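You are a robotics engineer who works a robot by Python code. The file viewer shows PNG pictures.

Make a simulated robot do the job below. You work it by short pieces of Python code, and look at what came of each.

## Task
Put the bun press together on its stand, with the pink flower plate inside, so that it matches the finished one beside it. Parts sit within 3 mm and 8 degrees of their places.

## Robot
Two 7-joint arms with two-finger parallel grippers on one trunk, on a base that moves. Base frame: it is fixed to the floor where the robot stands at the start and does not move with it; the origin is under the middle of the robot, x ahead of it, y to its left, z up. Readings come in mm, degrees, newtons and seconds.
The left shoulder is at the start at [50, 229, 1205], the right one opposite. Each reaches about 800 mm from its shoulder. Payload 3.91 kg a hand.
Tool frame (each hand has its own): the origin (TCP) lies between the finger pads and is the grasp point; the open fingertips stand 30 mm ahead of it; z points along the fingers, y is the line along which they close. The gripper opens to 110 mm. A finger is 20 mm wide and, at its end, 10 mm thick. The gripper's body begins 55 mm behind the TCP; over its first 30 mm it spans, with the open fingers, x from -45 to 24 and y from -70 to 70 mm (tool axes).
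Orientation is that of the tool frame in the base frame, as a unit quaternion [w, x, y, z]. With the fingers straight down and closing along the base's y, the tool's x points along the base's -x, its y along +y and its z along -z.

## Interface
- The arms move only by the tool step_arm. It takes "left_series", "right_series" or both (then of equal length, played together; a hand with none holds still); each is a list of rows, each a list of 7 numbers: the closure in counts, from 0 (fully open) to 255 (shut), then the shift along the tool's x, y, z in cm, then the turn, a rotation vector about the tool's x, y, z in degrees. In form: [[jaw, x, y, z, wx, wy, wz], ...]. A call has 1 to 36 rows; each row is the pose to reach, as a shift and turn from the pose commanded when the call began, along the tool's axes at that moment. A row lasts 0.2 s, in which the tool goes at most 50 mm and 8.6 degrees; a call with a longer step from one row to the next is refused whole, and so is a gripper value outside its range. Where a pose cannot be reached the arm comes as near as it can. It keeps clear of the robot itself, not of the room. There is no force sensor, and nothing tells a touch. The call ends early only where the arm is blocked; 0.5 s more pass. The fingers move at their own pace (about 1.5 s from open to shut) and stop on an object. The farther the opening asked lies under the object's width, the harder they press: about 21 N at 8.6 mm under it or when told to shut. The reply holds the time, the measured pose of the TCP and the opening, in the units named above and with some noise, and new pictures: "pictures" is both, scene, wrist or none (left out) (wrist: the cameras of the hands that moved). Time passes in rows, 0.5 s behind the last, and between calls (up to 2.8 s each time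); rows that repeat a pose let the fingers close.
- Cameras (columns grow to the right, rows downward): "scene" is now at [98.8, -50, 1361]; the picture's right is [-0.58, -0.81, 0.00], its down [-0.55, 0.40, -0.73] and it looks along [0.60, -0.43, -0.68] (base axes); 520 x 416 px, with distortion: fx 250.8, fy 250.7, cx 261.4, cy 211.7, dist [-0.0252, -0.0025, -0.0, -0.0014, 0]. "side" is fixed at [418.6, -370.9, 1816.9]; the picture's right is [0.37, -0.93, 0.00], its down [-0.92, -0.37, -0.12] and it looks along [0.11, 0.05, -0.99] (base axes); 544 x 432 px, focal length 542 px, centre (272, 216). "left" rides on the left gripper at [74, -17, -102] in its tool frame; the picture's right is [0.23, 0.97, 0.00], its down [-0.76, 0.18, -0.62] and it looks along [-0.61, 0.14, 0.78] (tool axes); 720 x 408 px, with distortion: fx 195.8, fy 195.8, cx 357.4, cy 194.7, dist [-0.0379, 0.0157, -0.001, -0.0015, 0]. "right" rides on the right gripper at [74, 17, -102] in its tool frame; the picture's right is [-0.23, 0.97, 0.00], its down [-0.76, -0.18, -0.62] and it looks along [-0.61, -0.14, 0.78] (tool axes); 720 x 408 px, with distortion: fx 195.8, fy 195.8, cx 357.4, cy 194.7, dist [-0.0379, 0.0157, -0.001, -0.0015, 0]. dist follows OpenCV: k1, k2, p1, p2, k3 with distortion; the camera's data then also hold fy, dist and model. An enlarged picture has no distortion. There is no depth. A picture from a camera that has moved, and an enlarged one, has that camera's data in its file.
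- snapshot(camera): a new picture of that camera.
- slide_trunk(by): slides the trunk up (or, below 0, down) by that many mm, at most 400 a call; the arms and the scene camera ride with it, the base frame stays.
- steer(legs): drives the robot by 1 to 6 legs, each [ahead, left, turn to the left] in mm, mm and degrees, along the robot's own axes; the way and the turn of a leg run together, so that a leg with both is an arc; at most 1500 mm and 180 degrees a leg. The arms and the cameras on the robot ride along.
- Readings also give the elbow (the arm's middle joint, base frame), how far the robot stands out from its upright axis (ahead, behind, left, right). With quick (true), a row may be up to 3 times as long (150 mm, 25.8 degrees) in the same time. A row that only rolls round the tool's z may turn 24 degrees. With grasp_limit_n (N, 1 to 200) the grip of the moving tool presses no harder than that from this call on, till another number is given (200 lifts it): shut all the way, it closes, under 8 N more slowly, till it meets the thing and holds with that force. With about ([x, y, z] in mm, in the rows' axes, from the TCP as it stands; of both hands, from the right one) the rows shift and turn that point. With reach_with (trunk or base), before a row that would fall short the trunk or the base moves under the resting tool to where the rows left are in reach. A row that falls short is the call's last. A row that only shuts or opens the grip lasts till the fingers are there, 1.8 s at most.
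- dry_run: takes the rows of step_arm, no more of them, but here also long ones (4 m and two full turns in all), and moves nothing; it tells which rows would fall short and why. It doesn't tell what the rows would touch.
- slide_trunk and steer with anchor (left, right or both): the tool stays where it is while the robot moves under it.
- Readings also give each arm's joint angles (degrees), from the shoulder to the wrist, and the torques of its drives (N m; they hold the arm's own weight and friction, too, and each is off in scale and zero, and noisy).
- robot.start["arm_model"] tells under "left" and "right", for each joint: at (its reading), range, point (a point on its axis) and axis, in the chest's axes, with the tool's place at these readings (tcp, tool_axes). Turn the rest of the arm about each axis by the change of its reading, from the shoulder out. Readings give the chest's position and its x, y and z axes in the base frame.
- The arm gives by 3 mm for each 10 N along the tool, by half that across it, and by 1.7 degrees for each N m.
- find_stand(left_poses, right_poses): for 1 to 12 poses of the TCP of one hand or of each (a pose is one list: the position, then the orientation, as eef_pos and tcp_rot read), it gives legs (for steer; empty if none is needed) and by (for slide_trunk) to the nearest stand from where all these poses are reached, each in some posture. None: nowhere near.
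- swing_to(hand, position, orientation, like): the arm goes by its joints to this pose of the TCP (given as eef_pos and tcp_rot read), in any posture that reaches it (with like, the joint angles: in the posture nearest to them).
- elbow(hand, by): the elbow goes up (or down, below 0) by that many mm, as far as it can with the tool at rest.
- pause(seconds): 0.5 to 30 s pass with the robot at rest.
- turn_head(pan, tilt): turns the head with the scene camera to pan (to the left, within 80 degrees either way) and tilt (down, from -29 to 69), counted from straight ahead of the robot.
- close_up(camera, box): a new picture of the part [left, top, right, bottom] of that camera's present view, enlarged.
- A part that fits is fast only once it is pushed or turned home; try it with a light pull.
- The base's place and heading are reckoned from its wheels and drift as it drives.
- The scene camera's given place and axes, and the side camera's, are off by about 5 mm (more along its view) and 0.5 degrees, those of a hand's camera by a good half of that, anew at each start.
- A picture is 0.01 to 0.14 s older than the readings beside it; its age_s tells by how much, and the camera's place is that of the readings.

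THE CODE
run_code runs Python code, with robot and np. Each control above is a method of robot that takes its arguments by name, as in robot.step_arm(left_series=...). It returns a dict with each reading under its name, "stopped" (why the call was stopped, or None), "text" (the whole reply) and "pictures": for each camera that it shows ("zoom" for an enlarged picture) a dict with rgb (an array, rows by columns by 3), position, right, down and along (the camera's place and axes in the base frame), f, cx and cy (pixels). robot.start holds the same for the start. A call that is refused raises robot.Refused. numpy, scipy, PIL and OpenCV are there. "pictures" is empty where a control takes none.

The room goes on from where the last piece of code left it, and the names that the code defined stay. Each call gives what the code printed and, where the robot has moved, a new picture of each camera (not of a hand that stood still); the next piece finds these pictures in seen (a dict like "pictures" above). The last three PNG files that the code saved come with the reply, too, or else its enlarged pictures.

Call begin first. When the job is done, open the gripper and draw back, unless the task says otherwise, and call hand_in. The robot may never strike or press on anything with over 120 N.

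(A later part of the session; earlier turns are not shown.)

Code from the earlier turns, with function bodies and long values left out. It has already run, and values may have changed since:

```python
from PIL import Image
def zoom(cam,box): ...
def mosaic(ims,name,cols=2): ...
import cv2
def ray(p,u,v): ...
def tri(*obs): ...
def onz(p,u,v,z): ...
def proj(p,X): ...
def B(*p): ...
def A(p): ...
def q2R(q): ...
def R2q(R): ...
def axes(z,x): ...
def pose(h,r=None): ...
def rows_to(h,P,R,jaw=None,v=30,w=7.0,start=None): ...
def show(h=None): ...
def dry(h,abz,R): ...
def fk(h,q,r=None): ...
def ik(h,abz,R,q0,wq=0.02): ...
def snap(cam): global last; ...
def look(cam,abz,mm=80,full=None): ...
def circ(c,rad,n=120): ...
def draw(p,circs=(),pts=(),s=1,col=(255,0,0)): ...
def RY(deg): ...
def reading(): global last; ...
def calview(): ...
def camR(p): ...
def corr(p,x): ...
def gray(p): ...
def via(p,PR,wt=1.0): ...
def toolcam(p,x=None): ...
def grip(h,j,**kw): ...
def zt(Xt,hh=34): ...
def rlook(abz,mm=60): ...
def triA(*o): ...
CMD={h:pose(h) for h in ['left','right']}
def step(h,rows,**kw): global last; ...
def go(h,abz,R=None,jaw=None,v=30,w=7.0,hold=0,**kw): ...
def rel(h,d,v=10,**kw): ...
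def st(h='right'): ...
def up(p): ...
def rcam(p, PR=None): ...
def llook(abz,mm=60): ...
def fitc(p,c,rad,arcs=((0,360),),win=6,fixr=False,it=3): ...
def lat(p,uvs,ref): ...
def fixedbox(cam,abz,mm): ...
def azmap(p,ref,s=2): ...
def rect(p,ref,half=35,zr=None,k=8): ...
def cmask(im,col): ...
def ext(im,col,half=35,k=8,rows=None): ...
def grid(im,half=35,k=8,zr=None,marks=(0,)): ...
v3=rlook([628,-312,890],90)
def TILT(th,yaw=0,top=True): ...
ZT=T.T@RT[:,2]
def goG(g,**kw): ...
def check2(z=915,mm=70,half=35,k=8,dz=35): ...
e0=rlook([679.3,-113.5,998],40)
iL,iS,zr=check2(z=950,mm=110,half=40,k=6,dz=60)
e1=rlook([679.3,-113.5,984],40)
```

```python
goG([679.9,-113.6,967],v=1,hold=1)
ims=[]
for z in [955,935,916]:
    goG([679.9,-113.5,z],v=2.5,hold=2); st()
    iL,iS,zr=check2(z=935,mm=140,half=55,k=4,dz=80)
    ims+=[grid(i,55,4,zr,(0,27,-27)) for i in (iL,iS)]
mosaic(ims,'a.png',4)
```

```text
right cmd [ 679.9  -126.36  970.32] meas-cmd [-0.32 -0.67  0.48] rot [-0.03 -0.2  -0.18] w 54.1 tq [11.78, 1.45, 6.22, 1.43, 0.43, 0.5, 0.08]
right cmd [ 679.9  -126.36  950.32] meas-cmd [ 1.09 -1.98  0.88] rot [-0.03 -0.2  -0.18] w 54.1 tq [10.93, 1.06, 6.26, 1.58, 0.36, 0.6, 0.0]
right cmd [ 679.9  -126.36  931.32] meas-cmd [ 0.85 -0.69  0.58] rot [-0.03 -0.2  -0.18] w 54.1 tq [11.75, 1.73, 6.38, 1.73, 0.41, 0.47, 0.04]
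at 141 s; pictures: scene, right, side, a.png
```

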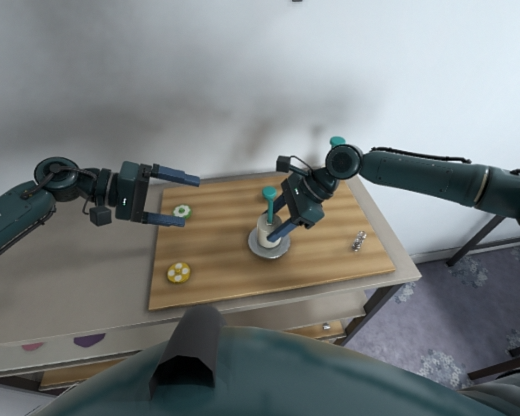

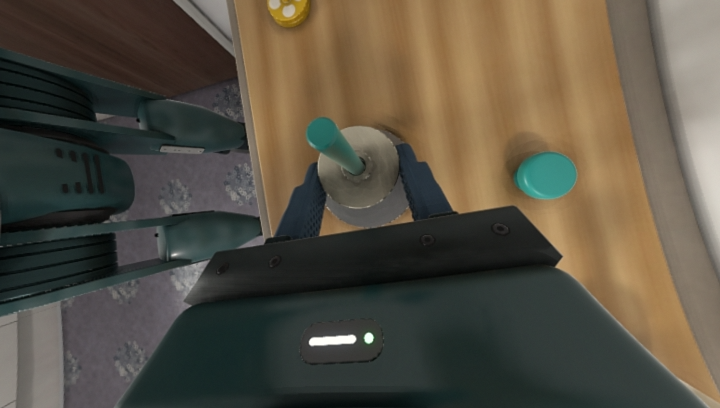

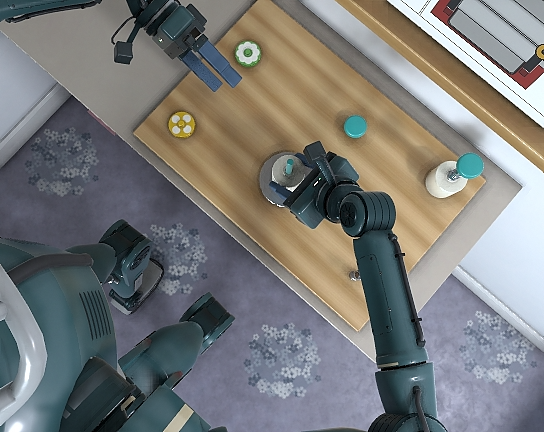

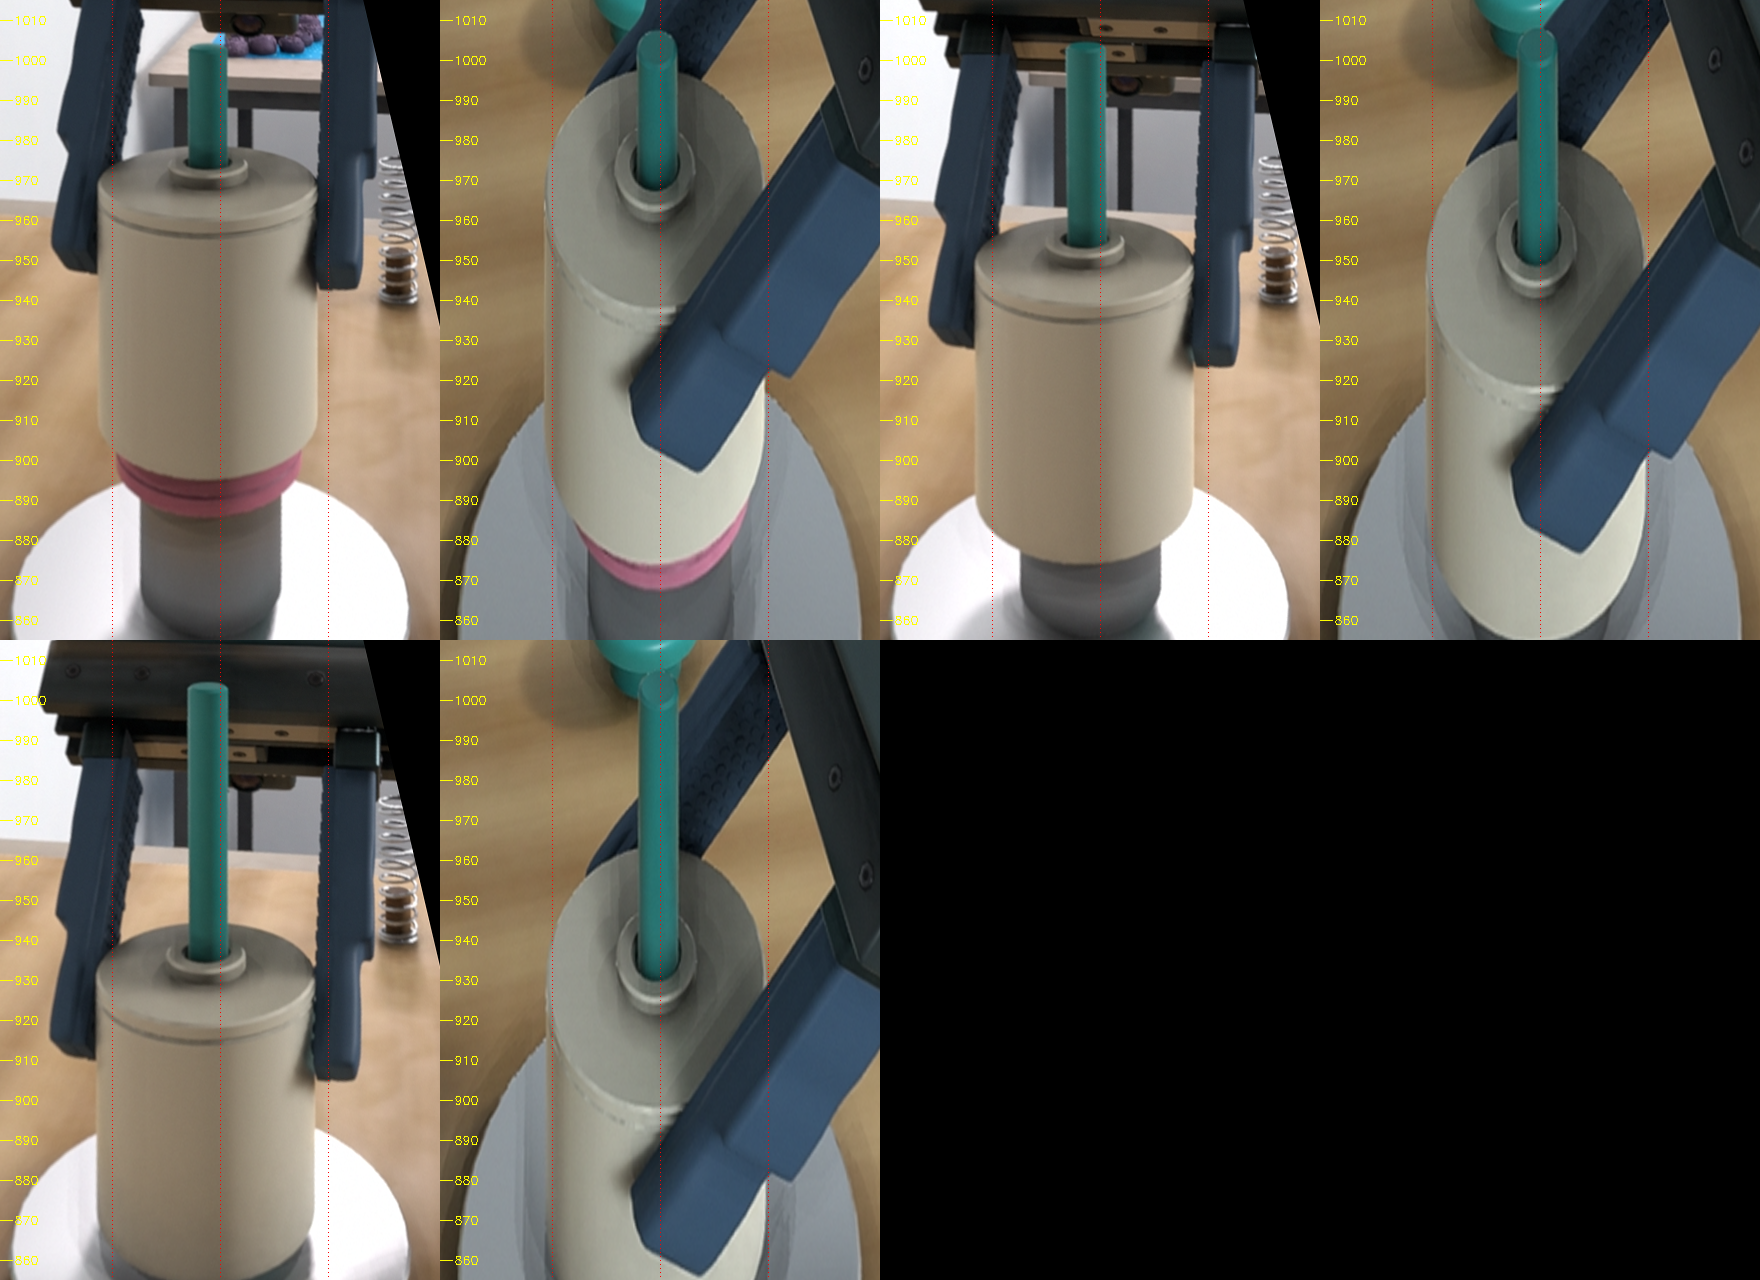

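```python
ims=[]
for z in [913,911,909.5,908]:
    goG([679.3,-114.1,z],v=1,hold=3); st()
    iL,iS,zr=check2(z=890,mm=110,half=55,k=4,dz=55)
    ims+=[grid(i,55,4,zr,(0,27,-27)) for i in (iL,iS)]
mosaic(ims,'a.png',4)
```

```text
right cmd [ 679.3  -126.96  928.32] meas-cmd [-0.46  0.2   0.48] rot [ 0.03 -0.11 -0.15] w 54.1 tq [11.62, 1.58, 6.19, 1.97, 0.45, 0.48, 0.04]
right cmd [ 679.3  -126.96  926.32] meas-cmd [-0.66 -0.72 -0.22] rot [-0.03 -0.2  -0.18] w 54.1 tq [11.35, 2.15, 6.22, 1.83, 0.46, 0.5, 0.03]
right cmd [ 679.3  -126.96  924.82] meas-cmd [-0.66 -0.72  1.28] rot [-0.03 -0.2  -0.18] w 54.1 tq [10.04, 2.21, 5.24, 1.47, 0.23, 0.27, 0.04]
right cmd [ 679.3  -126.96  923.32] meas-cmd [-0.69 -0.94  2.88] rot [ 0.22 -0.11 -0.07] w 54.1 tq [9.16, 3.0, 3.94, 0.73, -0.18, -0.03, -0.01]
at 146 s; pictures: scene, right, side, a.png
```

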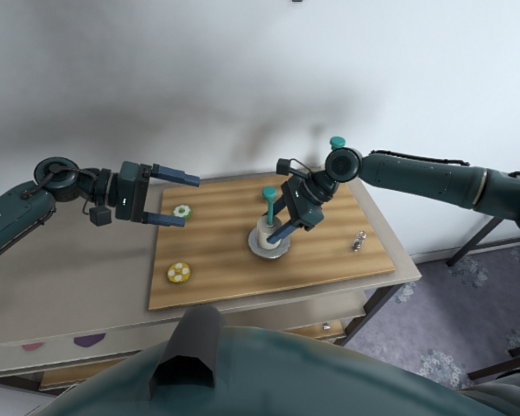

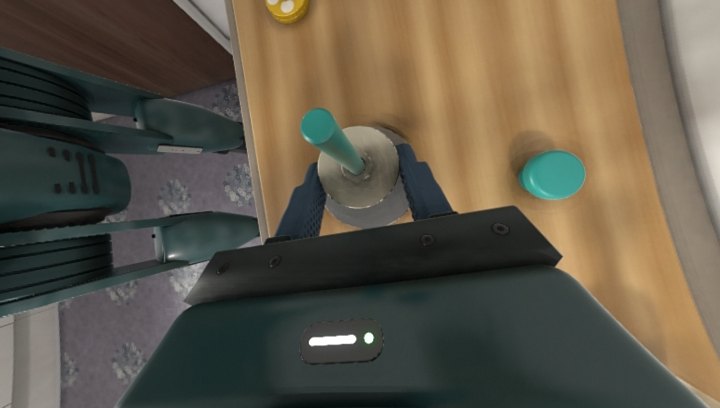

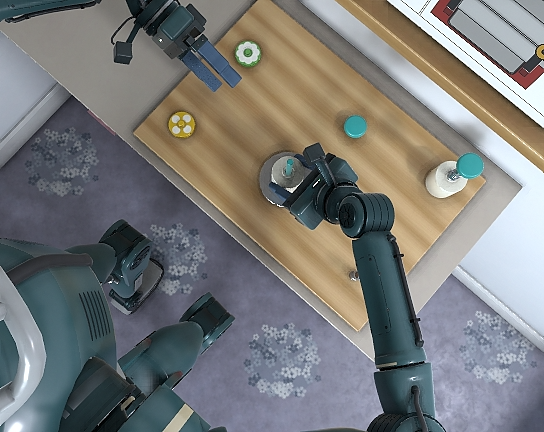

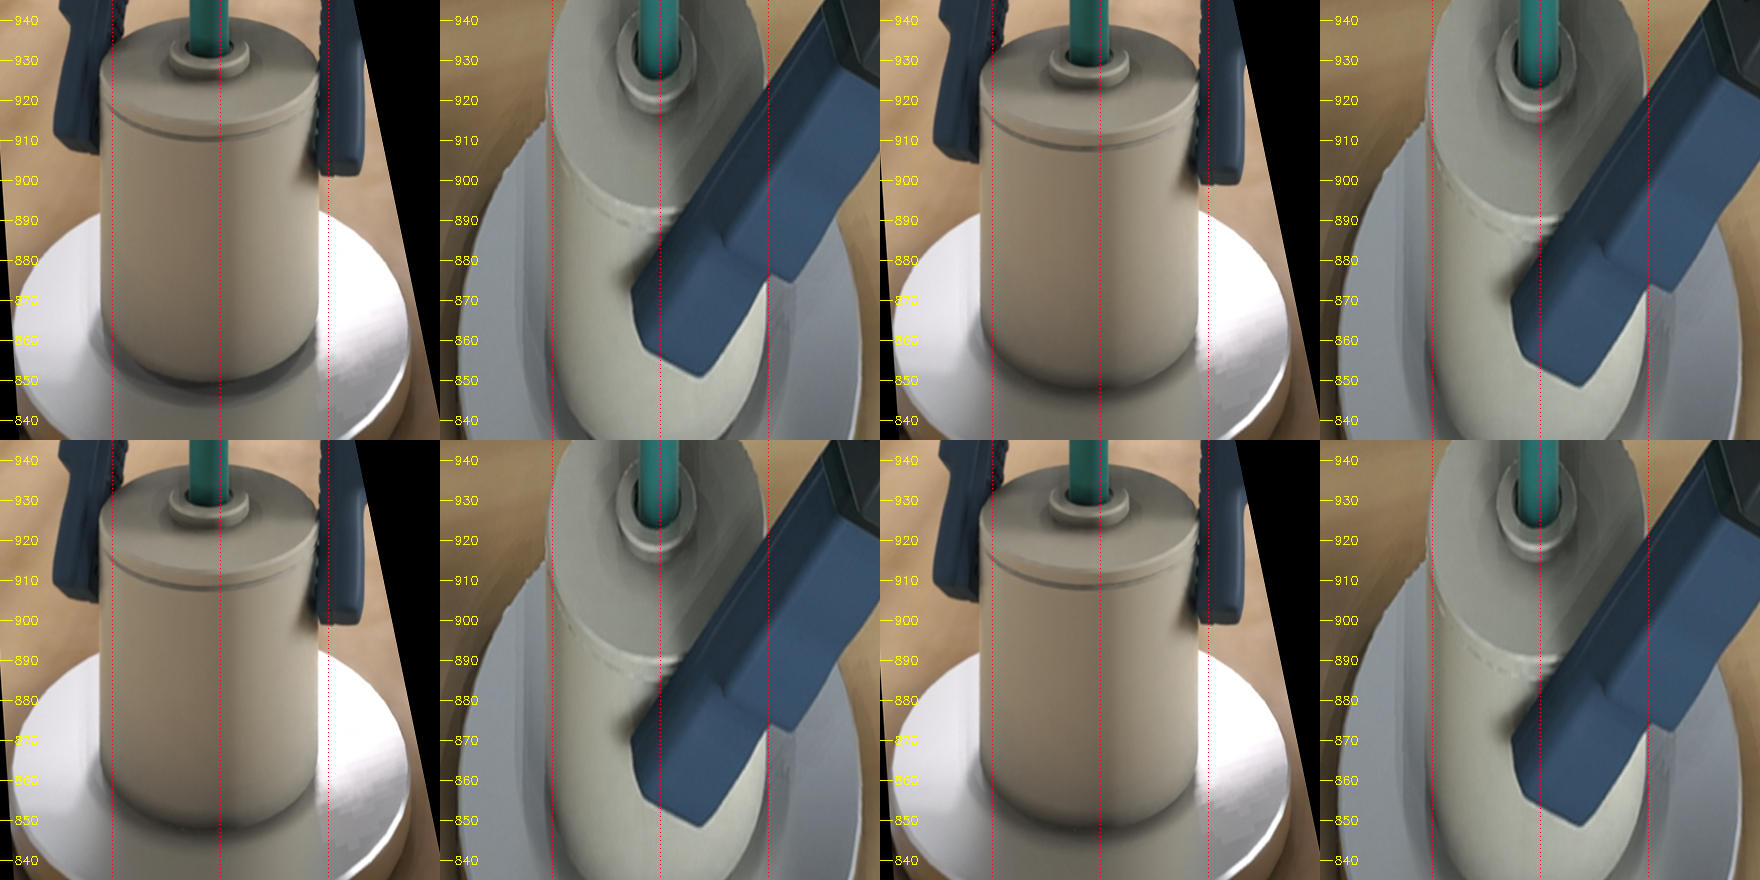

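```python
goG([679.3,-114.1,910.8],v=1,hold=2)
grip('right',80); reading()
rel('right',-70*ZT,v=10,hold=1)
iL,iS,zr=check2(z=925,mm=170,half=55,k=4,dz=90)
mosaic([grid(i,55,4,zr,(0,27,-27)) for i in (iL,iS)],'b.png',2)
go('right',[660,-250,1040],v=20)
RV=RY(-90)
go('right',[629,-312,985],RV,v=15,jaw=130,hold=2); st(); show('right')
p1=rlook([629,-312,885],90)
print('old top',A(onz(v3,412,139,910)))
go('right',[629,-312,950],RV,v=10,hold=2)
p2=rlook([629,-312,885],90); p3=llook([629,-312,895],90)
mosaic([p1,p2,p3,v3],'a.png')
```

```text
right cmd [ 629. -312.  985.] meas-cmd [-0.8  -0.22  0.9 ] rot [-0.09  0.07 -0.24] w 54.3 tq [9.07, 1.17, 5.58, 0.2, 0.07, -0.02, 0.05]
right abz [ 628.2  -312.22  985.9 ] z [-0.001, -0.002, -1.0] x [0.004, 1.0, -0.002] w 54.3 J [78.8, 67.4, -83.8, 116.2, 84.3, -88.3, 139.4] tq [9.07, 1.17, 5.58, 0.2, 0.07, -0.02, 0.05] elb [ 417.72 -527.48 1189.6 ]
old top [ 627.74 -311.93  910.  ]
at 155 s; pictures: scene, right, side, b.png, a.png
```

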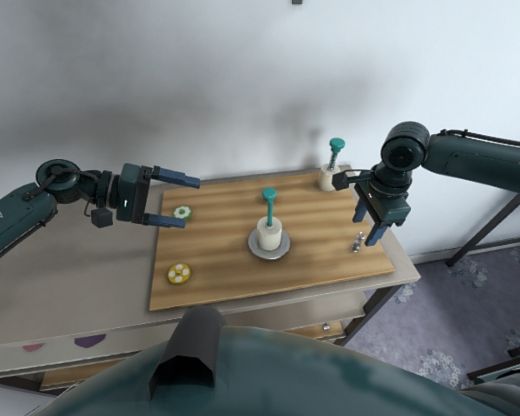

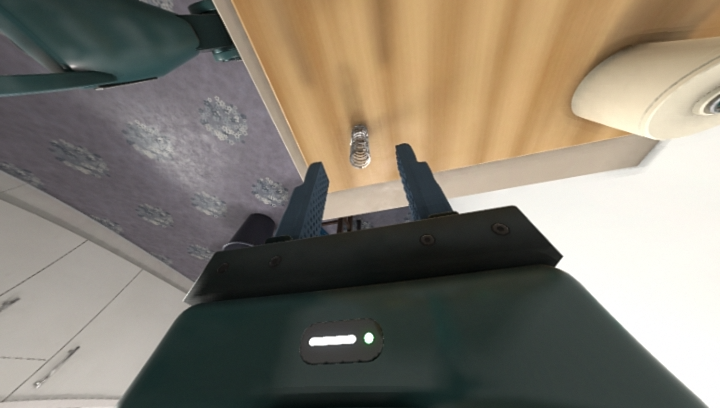

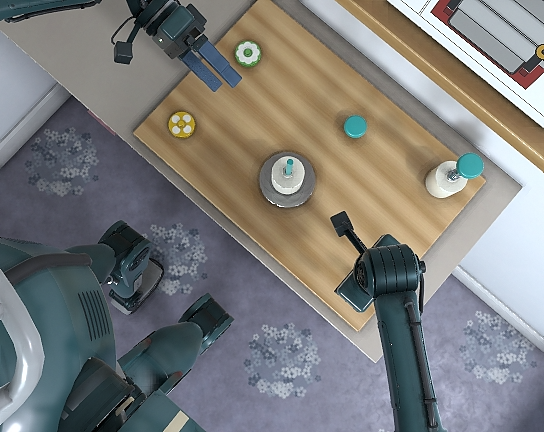

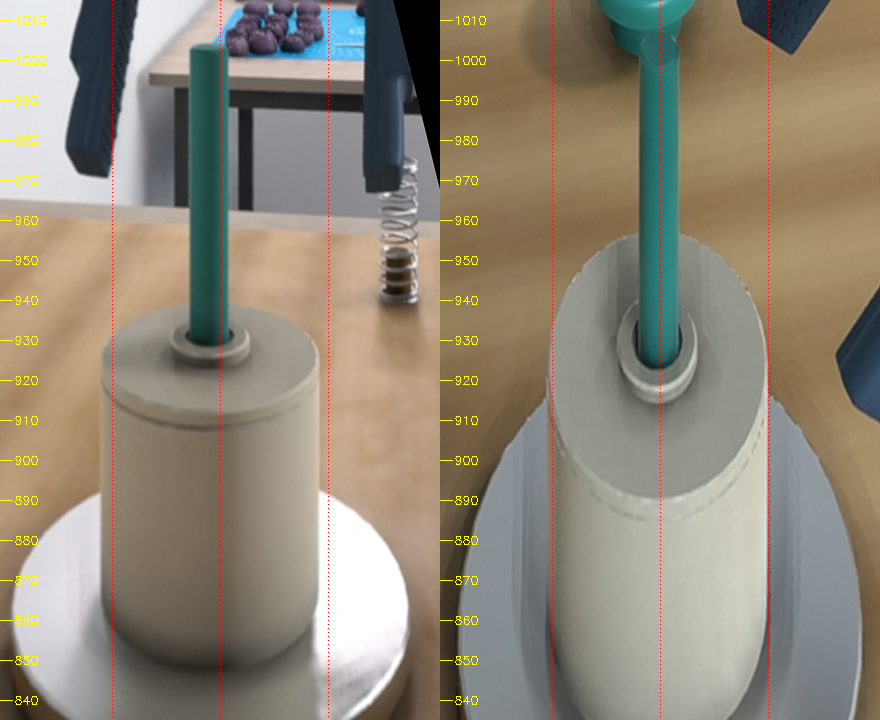

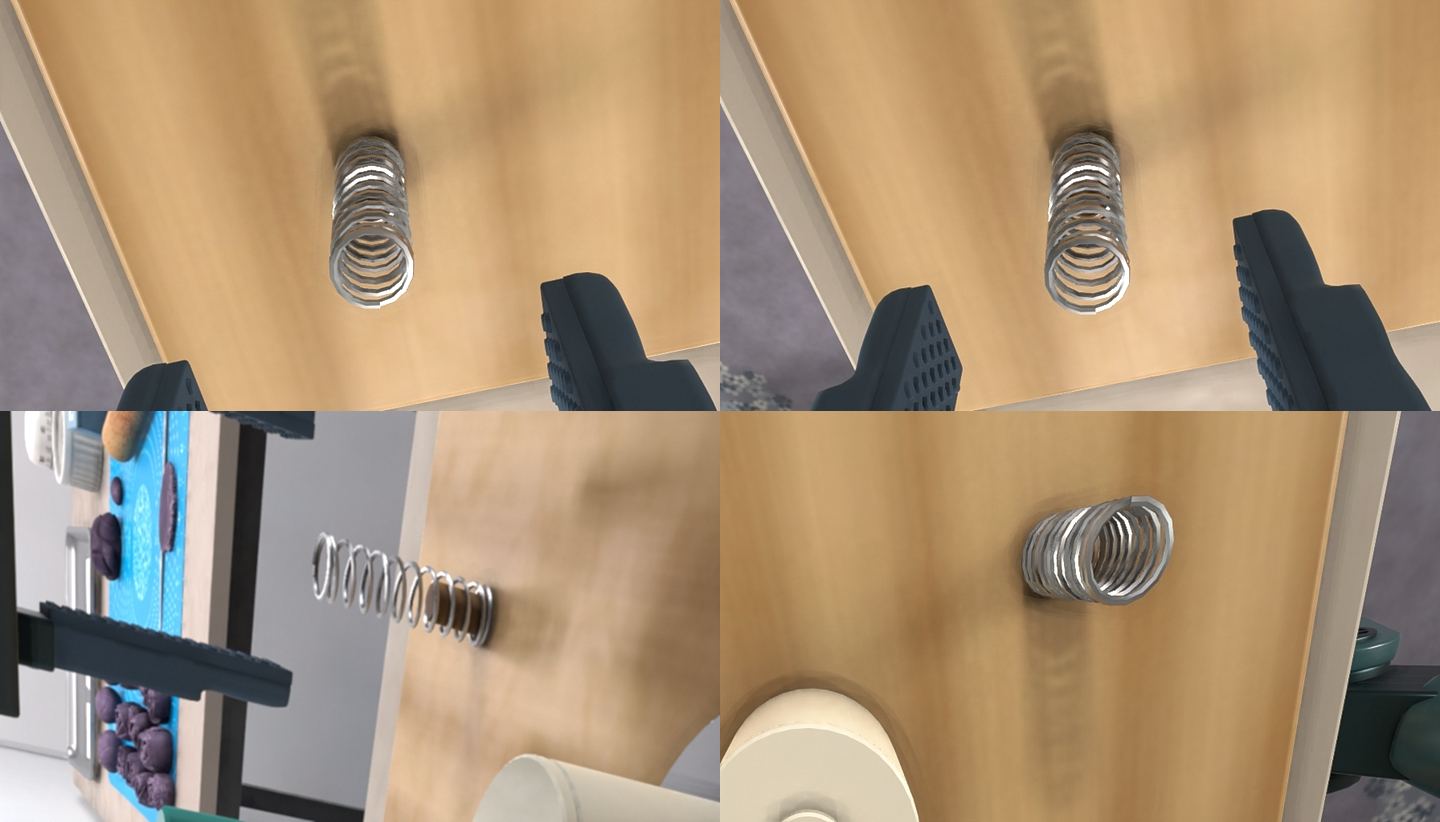

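```python
print('top',triA((p1,372,269),(p2,367,277),(v3,412,139)))
print('top2',triA((p2,367,277),(corr(p3,np.zeros(6)),323,156)))
X=triA((p1,372,269),(p2,367,277),(v3,412,139))[0]
mosaic([draw(p,[(X,8.3),([X[0],X[1],855],8.3)]) for p in (p1,p2,p3,v3)],'a.png')
```

```text
top (array([ 628.81, -312.15,  912.93]), [0.51, 0.47, 0.1])
top2 (array([ 630.41, -310.92,  914.05]), [1.6, 1.6])
at 155 s; pictures: a.png
```

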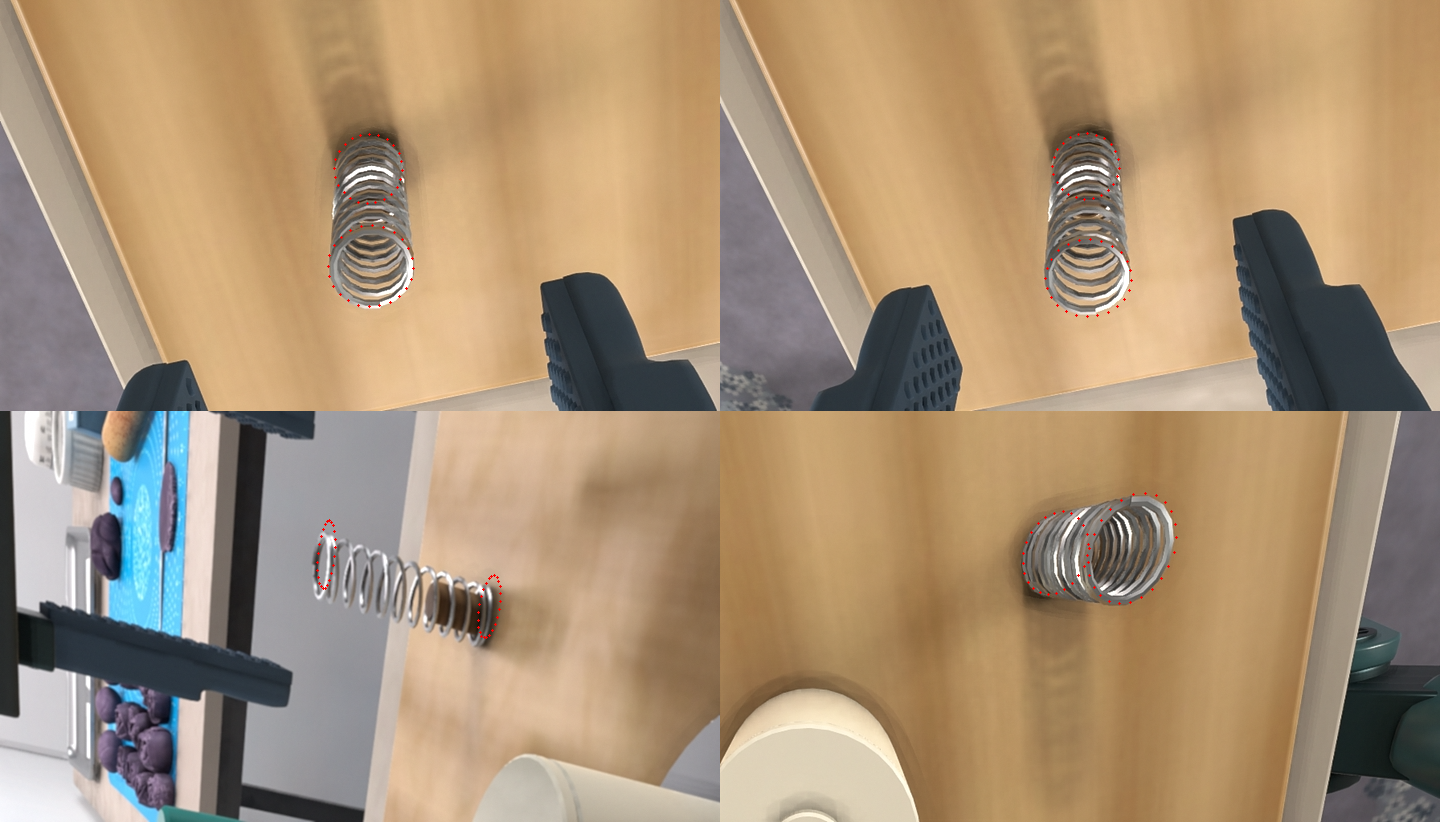

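```python
go('right',[628.8,-312.0,912],RV,v=8,jaw=180,hold=2)
grip('right',255,grasp_limit_n=12); reading(); st()
r1=rlook([629,-312,885],80)
rel('right',[0,0,30],v=4,hold=1); st()
r2=rlook([629,-312,915],80); r3=llook([629,-312,905],90)
mosaic([r1,r2,r3],'a.png')
```

```text
right cmd [ 628.8 -312.   912. ] meas-cmd [-0.42 -1.64  0.5 ] rot [ 0.07  0.09 -0.24] w 17.1 tq [8.95, 2.75, 5.64, 1.32, 0.05, 0.03, 0.04]
right cmd [ 628.8 -312.   942. ] meas-cmd [-0.29 -0.21  0.9 ] rot [-0.09  0.07 -0.24] w 17.1 tq [9.95, 1.82, 5.84, 0.73, 0.14, -0.05, 0.03]
at 161 s; pictures: scene, right, side, a.png
```

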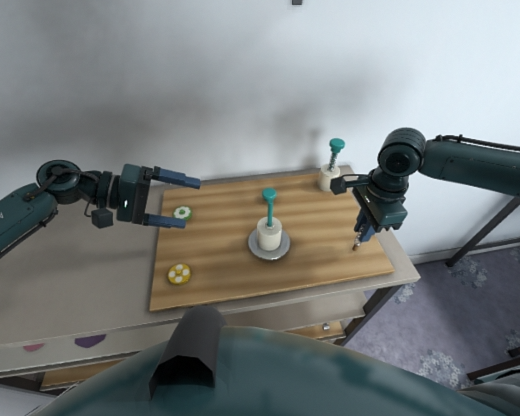

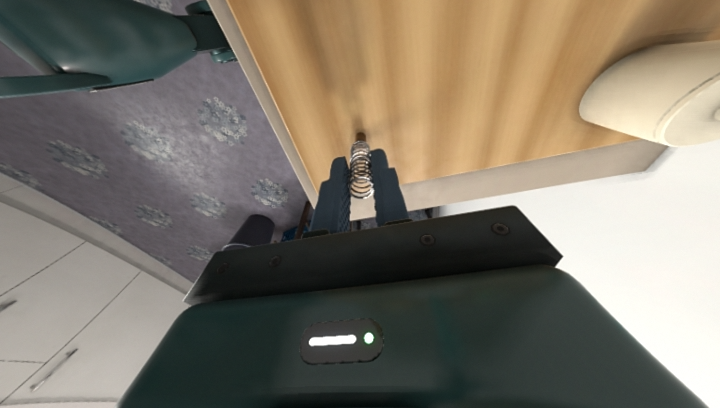

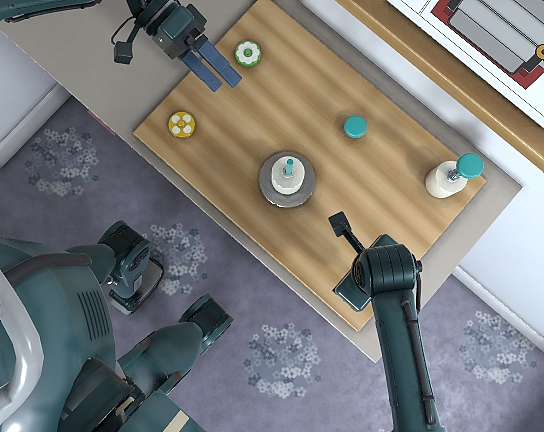

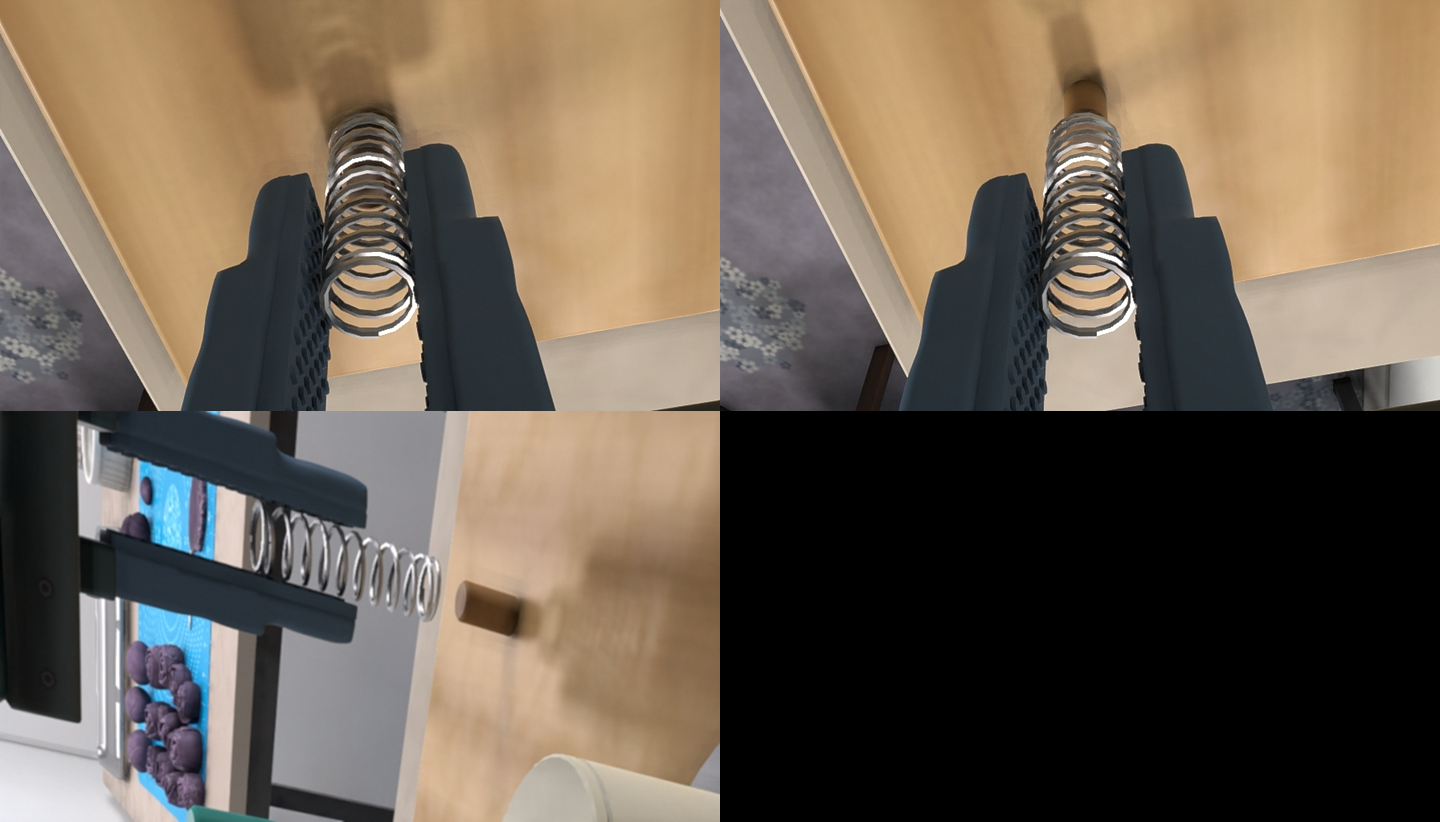

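```python
RV=RY(-80)
go('right',[628.8,-312,1080],RV,v=20)
print(dry('right',[679.3,-113.3,1080],RV), dry('right',[679.3,-113.3,988],RV))
go('right',[679.5,-113.3,1080],RV,v=15)
go('right',[679.5,-113.3,1066],RV,v=4,hold=2); st(); show('right')
AX=np.array([681.5,-113.3,915])
iL,iS,zr=check2(z=1010,mm=80,half=20,k=10,dz=35)
mosaic([grid(i,20,10,zr,(0,)) for i in (iL,iS)],'a.png',2)
```

```text
every row is in reach every row is in reach
right cmd [ 679.5 -113.3 1066. ] meas-cmd [-1.67 -0.57  0.7 ] rot [ 0.16  0.04 -0.19] w 17.1 tq [12.97, 0.74, 5.83, -0.02, 0.11, 0.01, 0.04]
right abz [ 677.83 -113.87 1066.7 ] z [-0.001, 0.003, -1.0] x [-0.17, 0.985, 0.003] w 17.1 J [87.9, 30.5, -80.3, 100.1, 89.9, -98.7, 150.2] tq [12.97, 0.74, 5.83, -0.02, 0.11, 0.01, 0.04] elb [ 557.7  -387.76 1210.7 ]
at 167 s; pictures: scene, right, side, a.png
```

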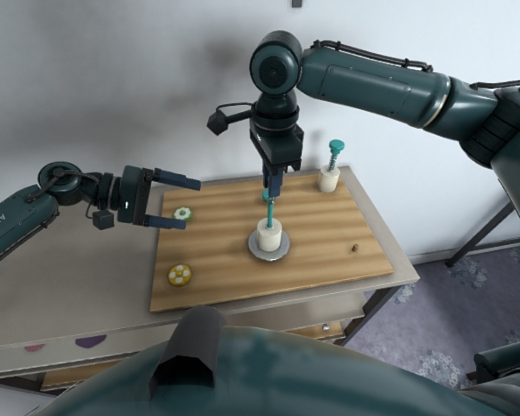

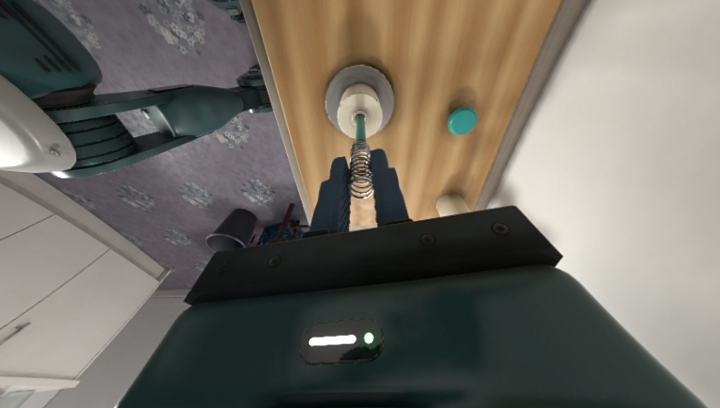

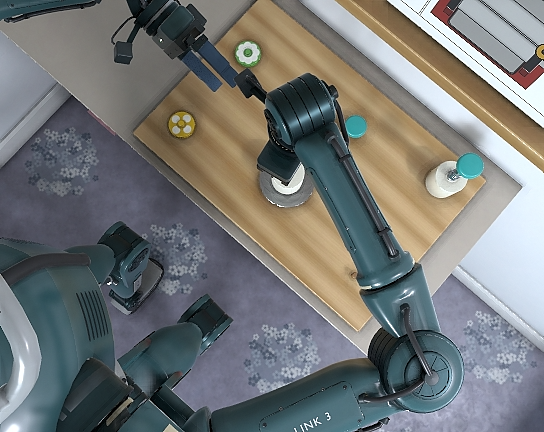

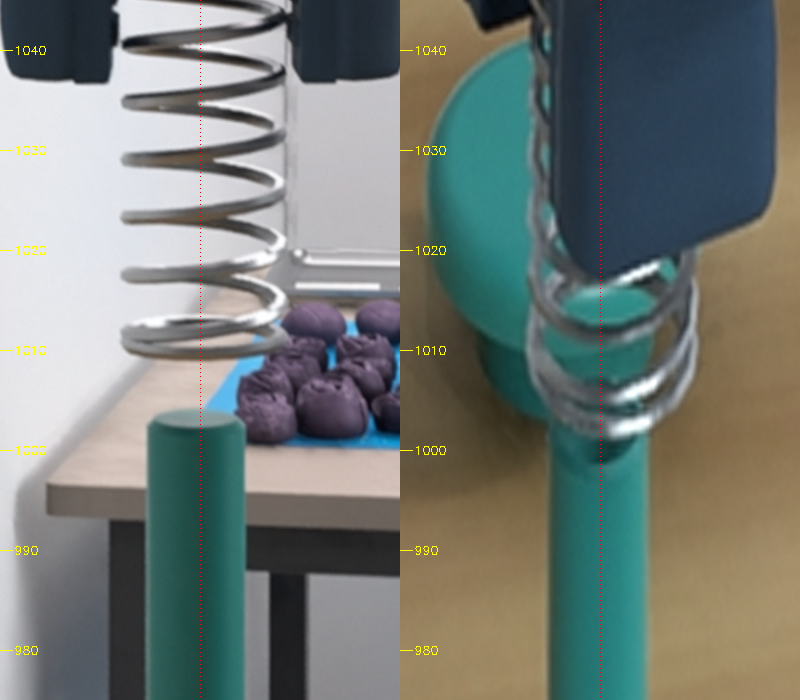

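```python
rel('left',[0,25,0],v=12)
go('right',[680.0,-112.4,1062],RV,v=2,hold=2); st()
iL,iS,zr=check2(z=1010,mm=80,half=20,k=10,dz=35)
mosaic([grid(i,20,10,zr,(0,)) for i in (iL,iS)],'a.png',2)
```

```text
right cmd [ 680.  -112.4 1062. ] meas-cmd [-2.2  -1.69 -0.8 ] rot [ 0.16  0.04 -0.19] w 17.1 tq [12.95, -0.04, 5.94, 0.22, 0.0, 0.03, 0.05]
at 169 s; pictures: scene, right, left, side, a.png
```

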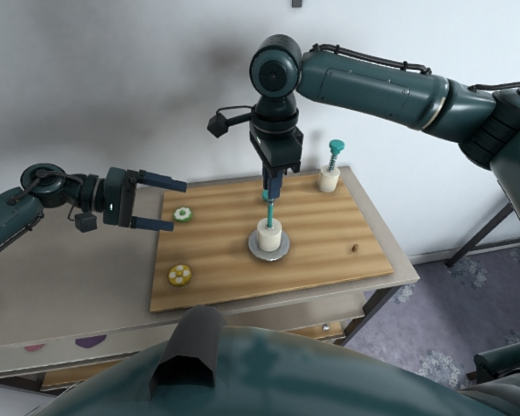

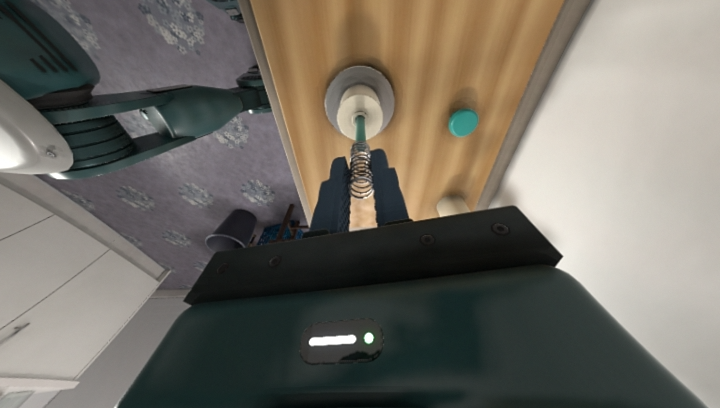

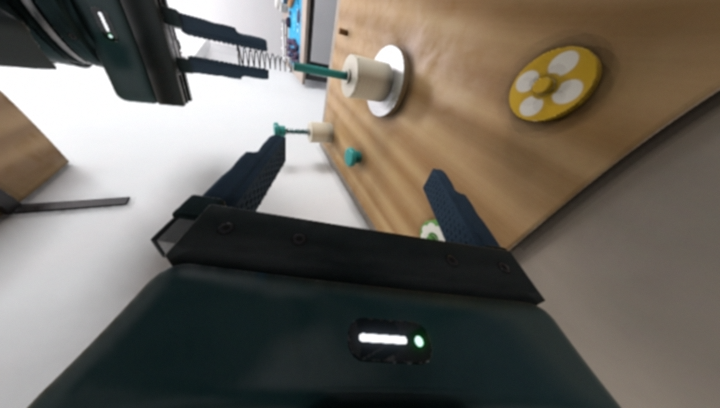

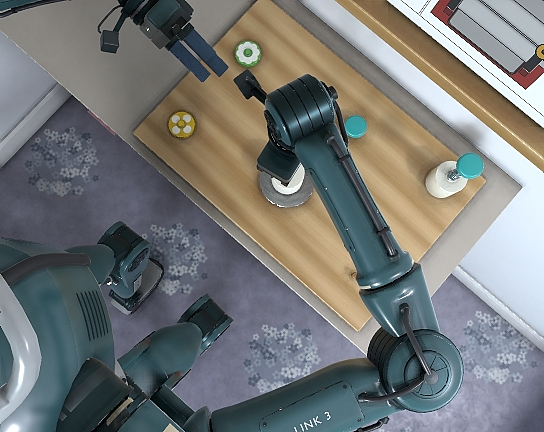

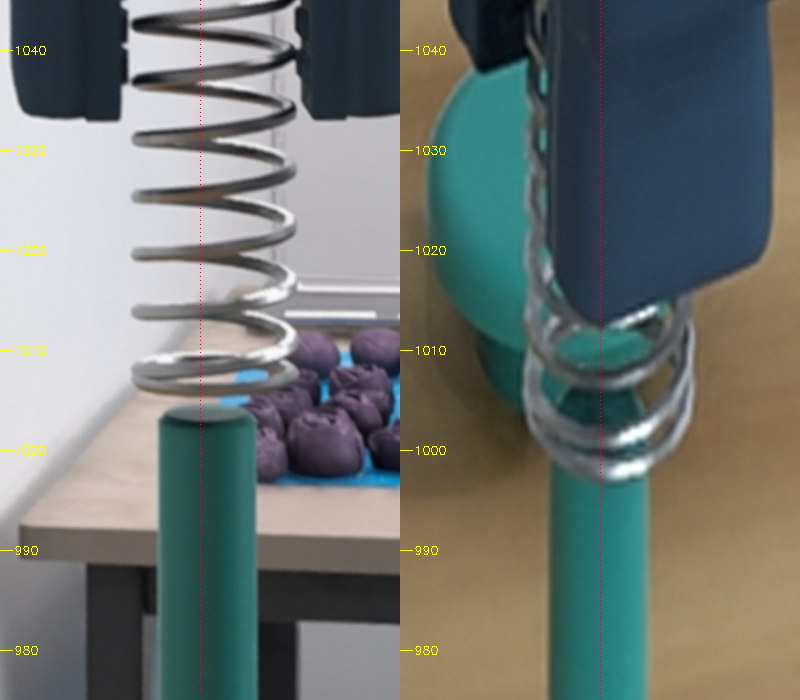

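```python
ims=[]
go('right',[680.55,-111.6,1062],RV,v=1,hold=3)
iL,iS,zr=check2(z=1010,mm=80,half=20,k=10,dz=35); ims+=[grid(i,20,10,zr,(0,)) for i in (iL,iS)]
go('right',[680.55,-111.6,1052],RV,v=1.5,hold=2); st()
iL,iS,zr=check2(z=1010,mm=80,half=20,k=10,dz=35); ims+=[grid(i,20,10,zr,(0,)) for i in (iL,iS)]
mosaic(ims,'a.png',4)
```

```text
right cmd [ 680.55 -111.6  1052.  ] meas-cmd [-1.32 -1.14  1.7 ] rot [ 0.16  0.04 -0.19] w 17.1 tq [12.97, 0.71, 6.05, -0.18, 0.01, 0.03, 0.04]
at 172 s; pictures: scene, right, side, a.png
```

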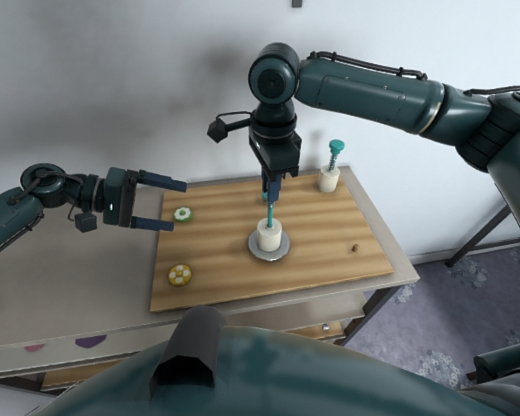

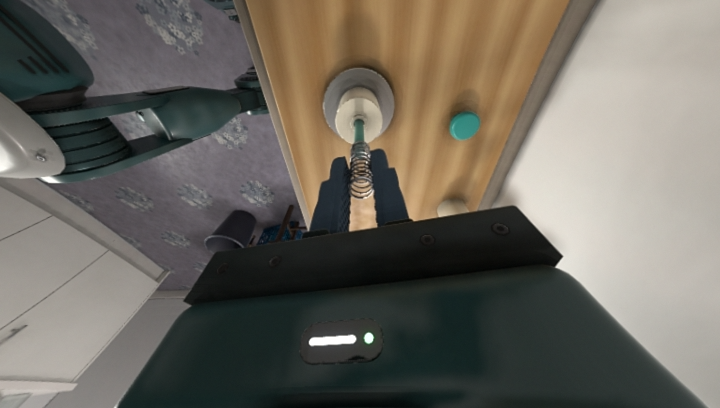

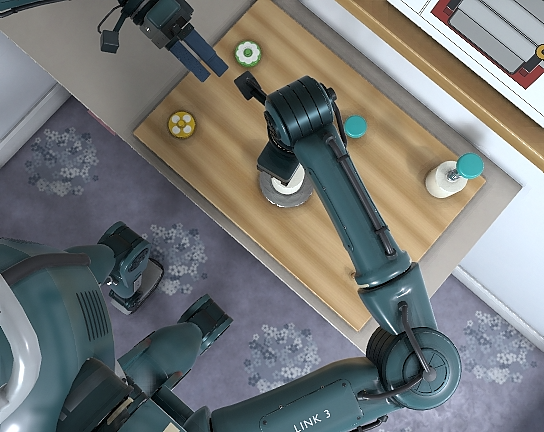

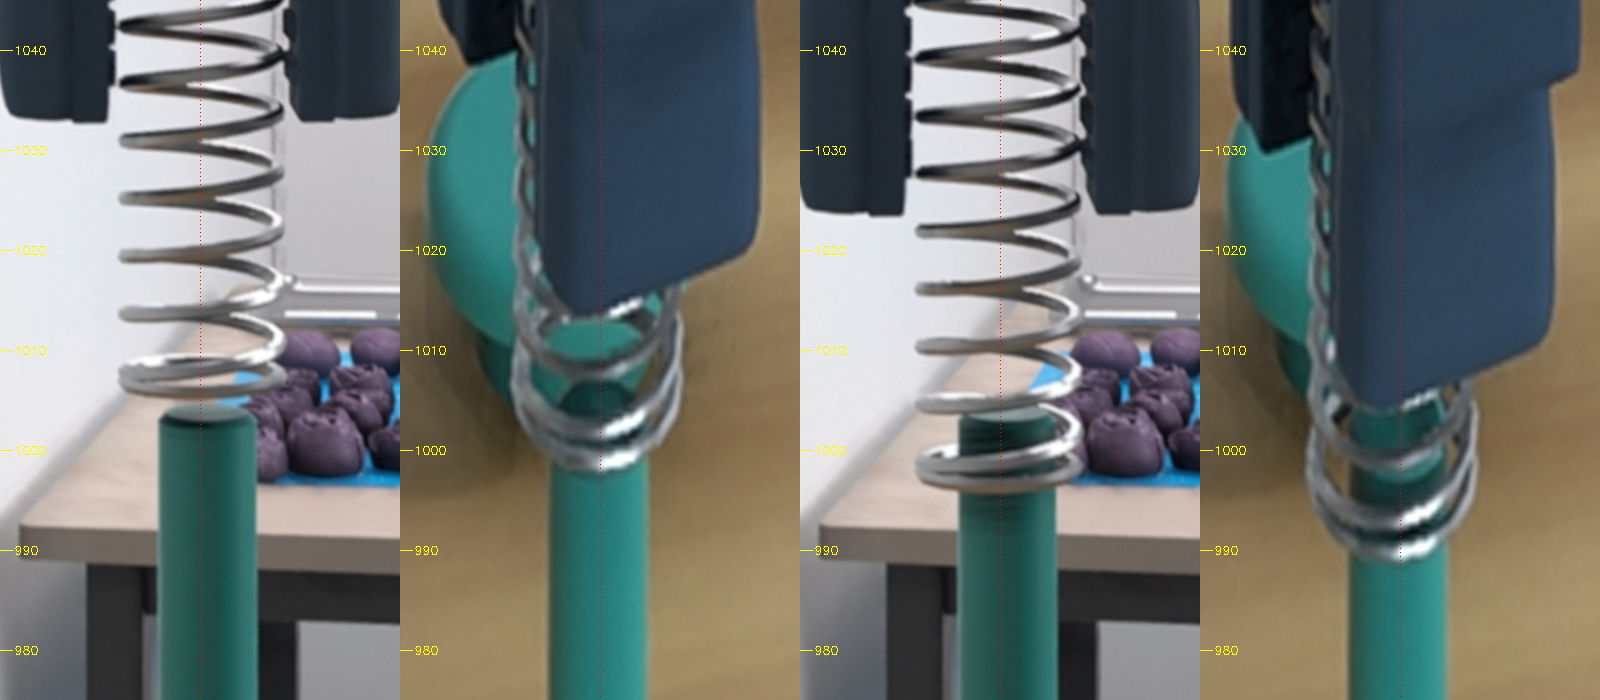

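```python
ims=[]
go('right',[680.0,-112.1,1048],RV,v=2)
for z in [1020,992]:
    go('right',[679.9,-112.2,z],RV,v=3,hold=2); st()
    iL,iS,zr=check2(z=970,mm=110,half=25,k=7,dz=55); ims+=[grid(i,25,7,zr,(0,)) for i in (iL,iS)]
mosaic(ims,'a.png',4)
```

```text
right cmd [ 679.9 -112.2 1020. ] meas-cmd [-0.63 -0.95 -0.4 ] rot [ 0.16  0.04 -0.19] w 17.1 tq [13.09, 0.79, 6.04, 0.65, 0.04, 0.09, 0.08]
right cmd [ 679.9 -112.2  992. ] meas-cmd [-1.12  0.15  1.4 ] rot [ 0.16  0.04 -0.19] w 17.1 tq [13.45, 0.57, 6.09, 0.59, 0.02, 0.05, 0.03]
at 178 s; pictures: scene, right, side, a.png
```

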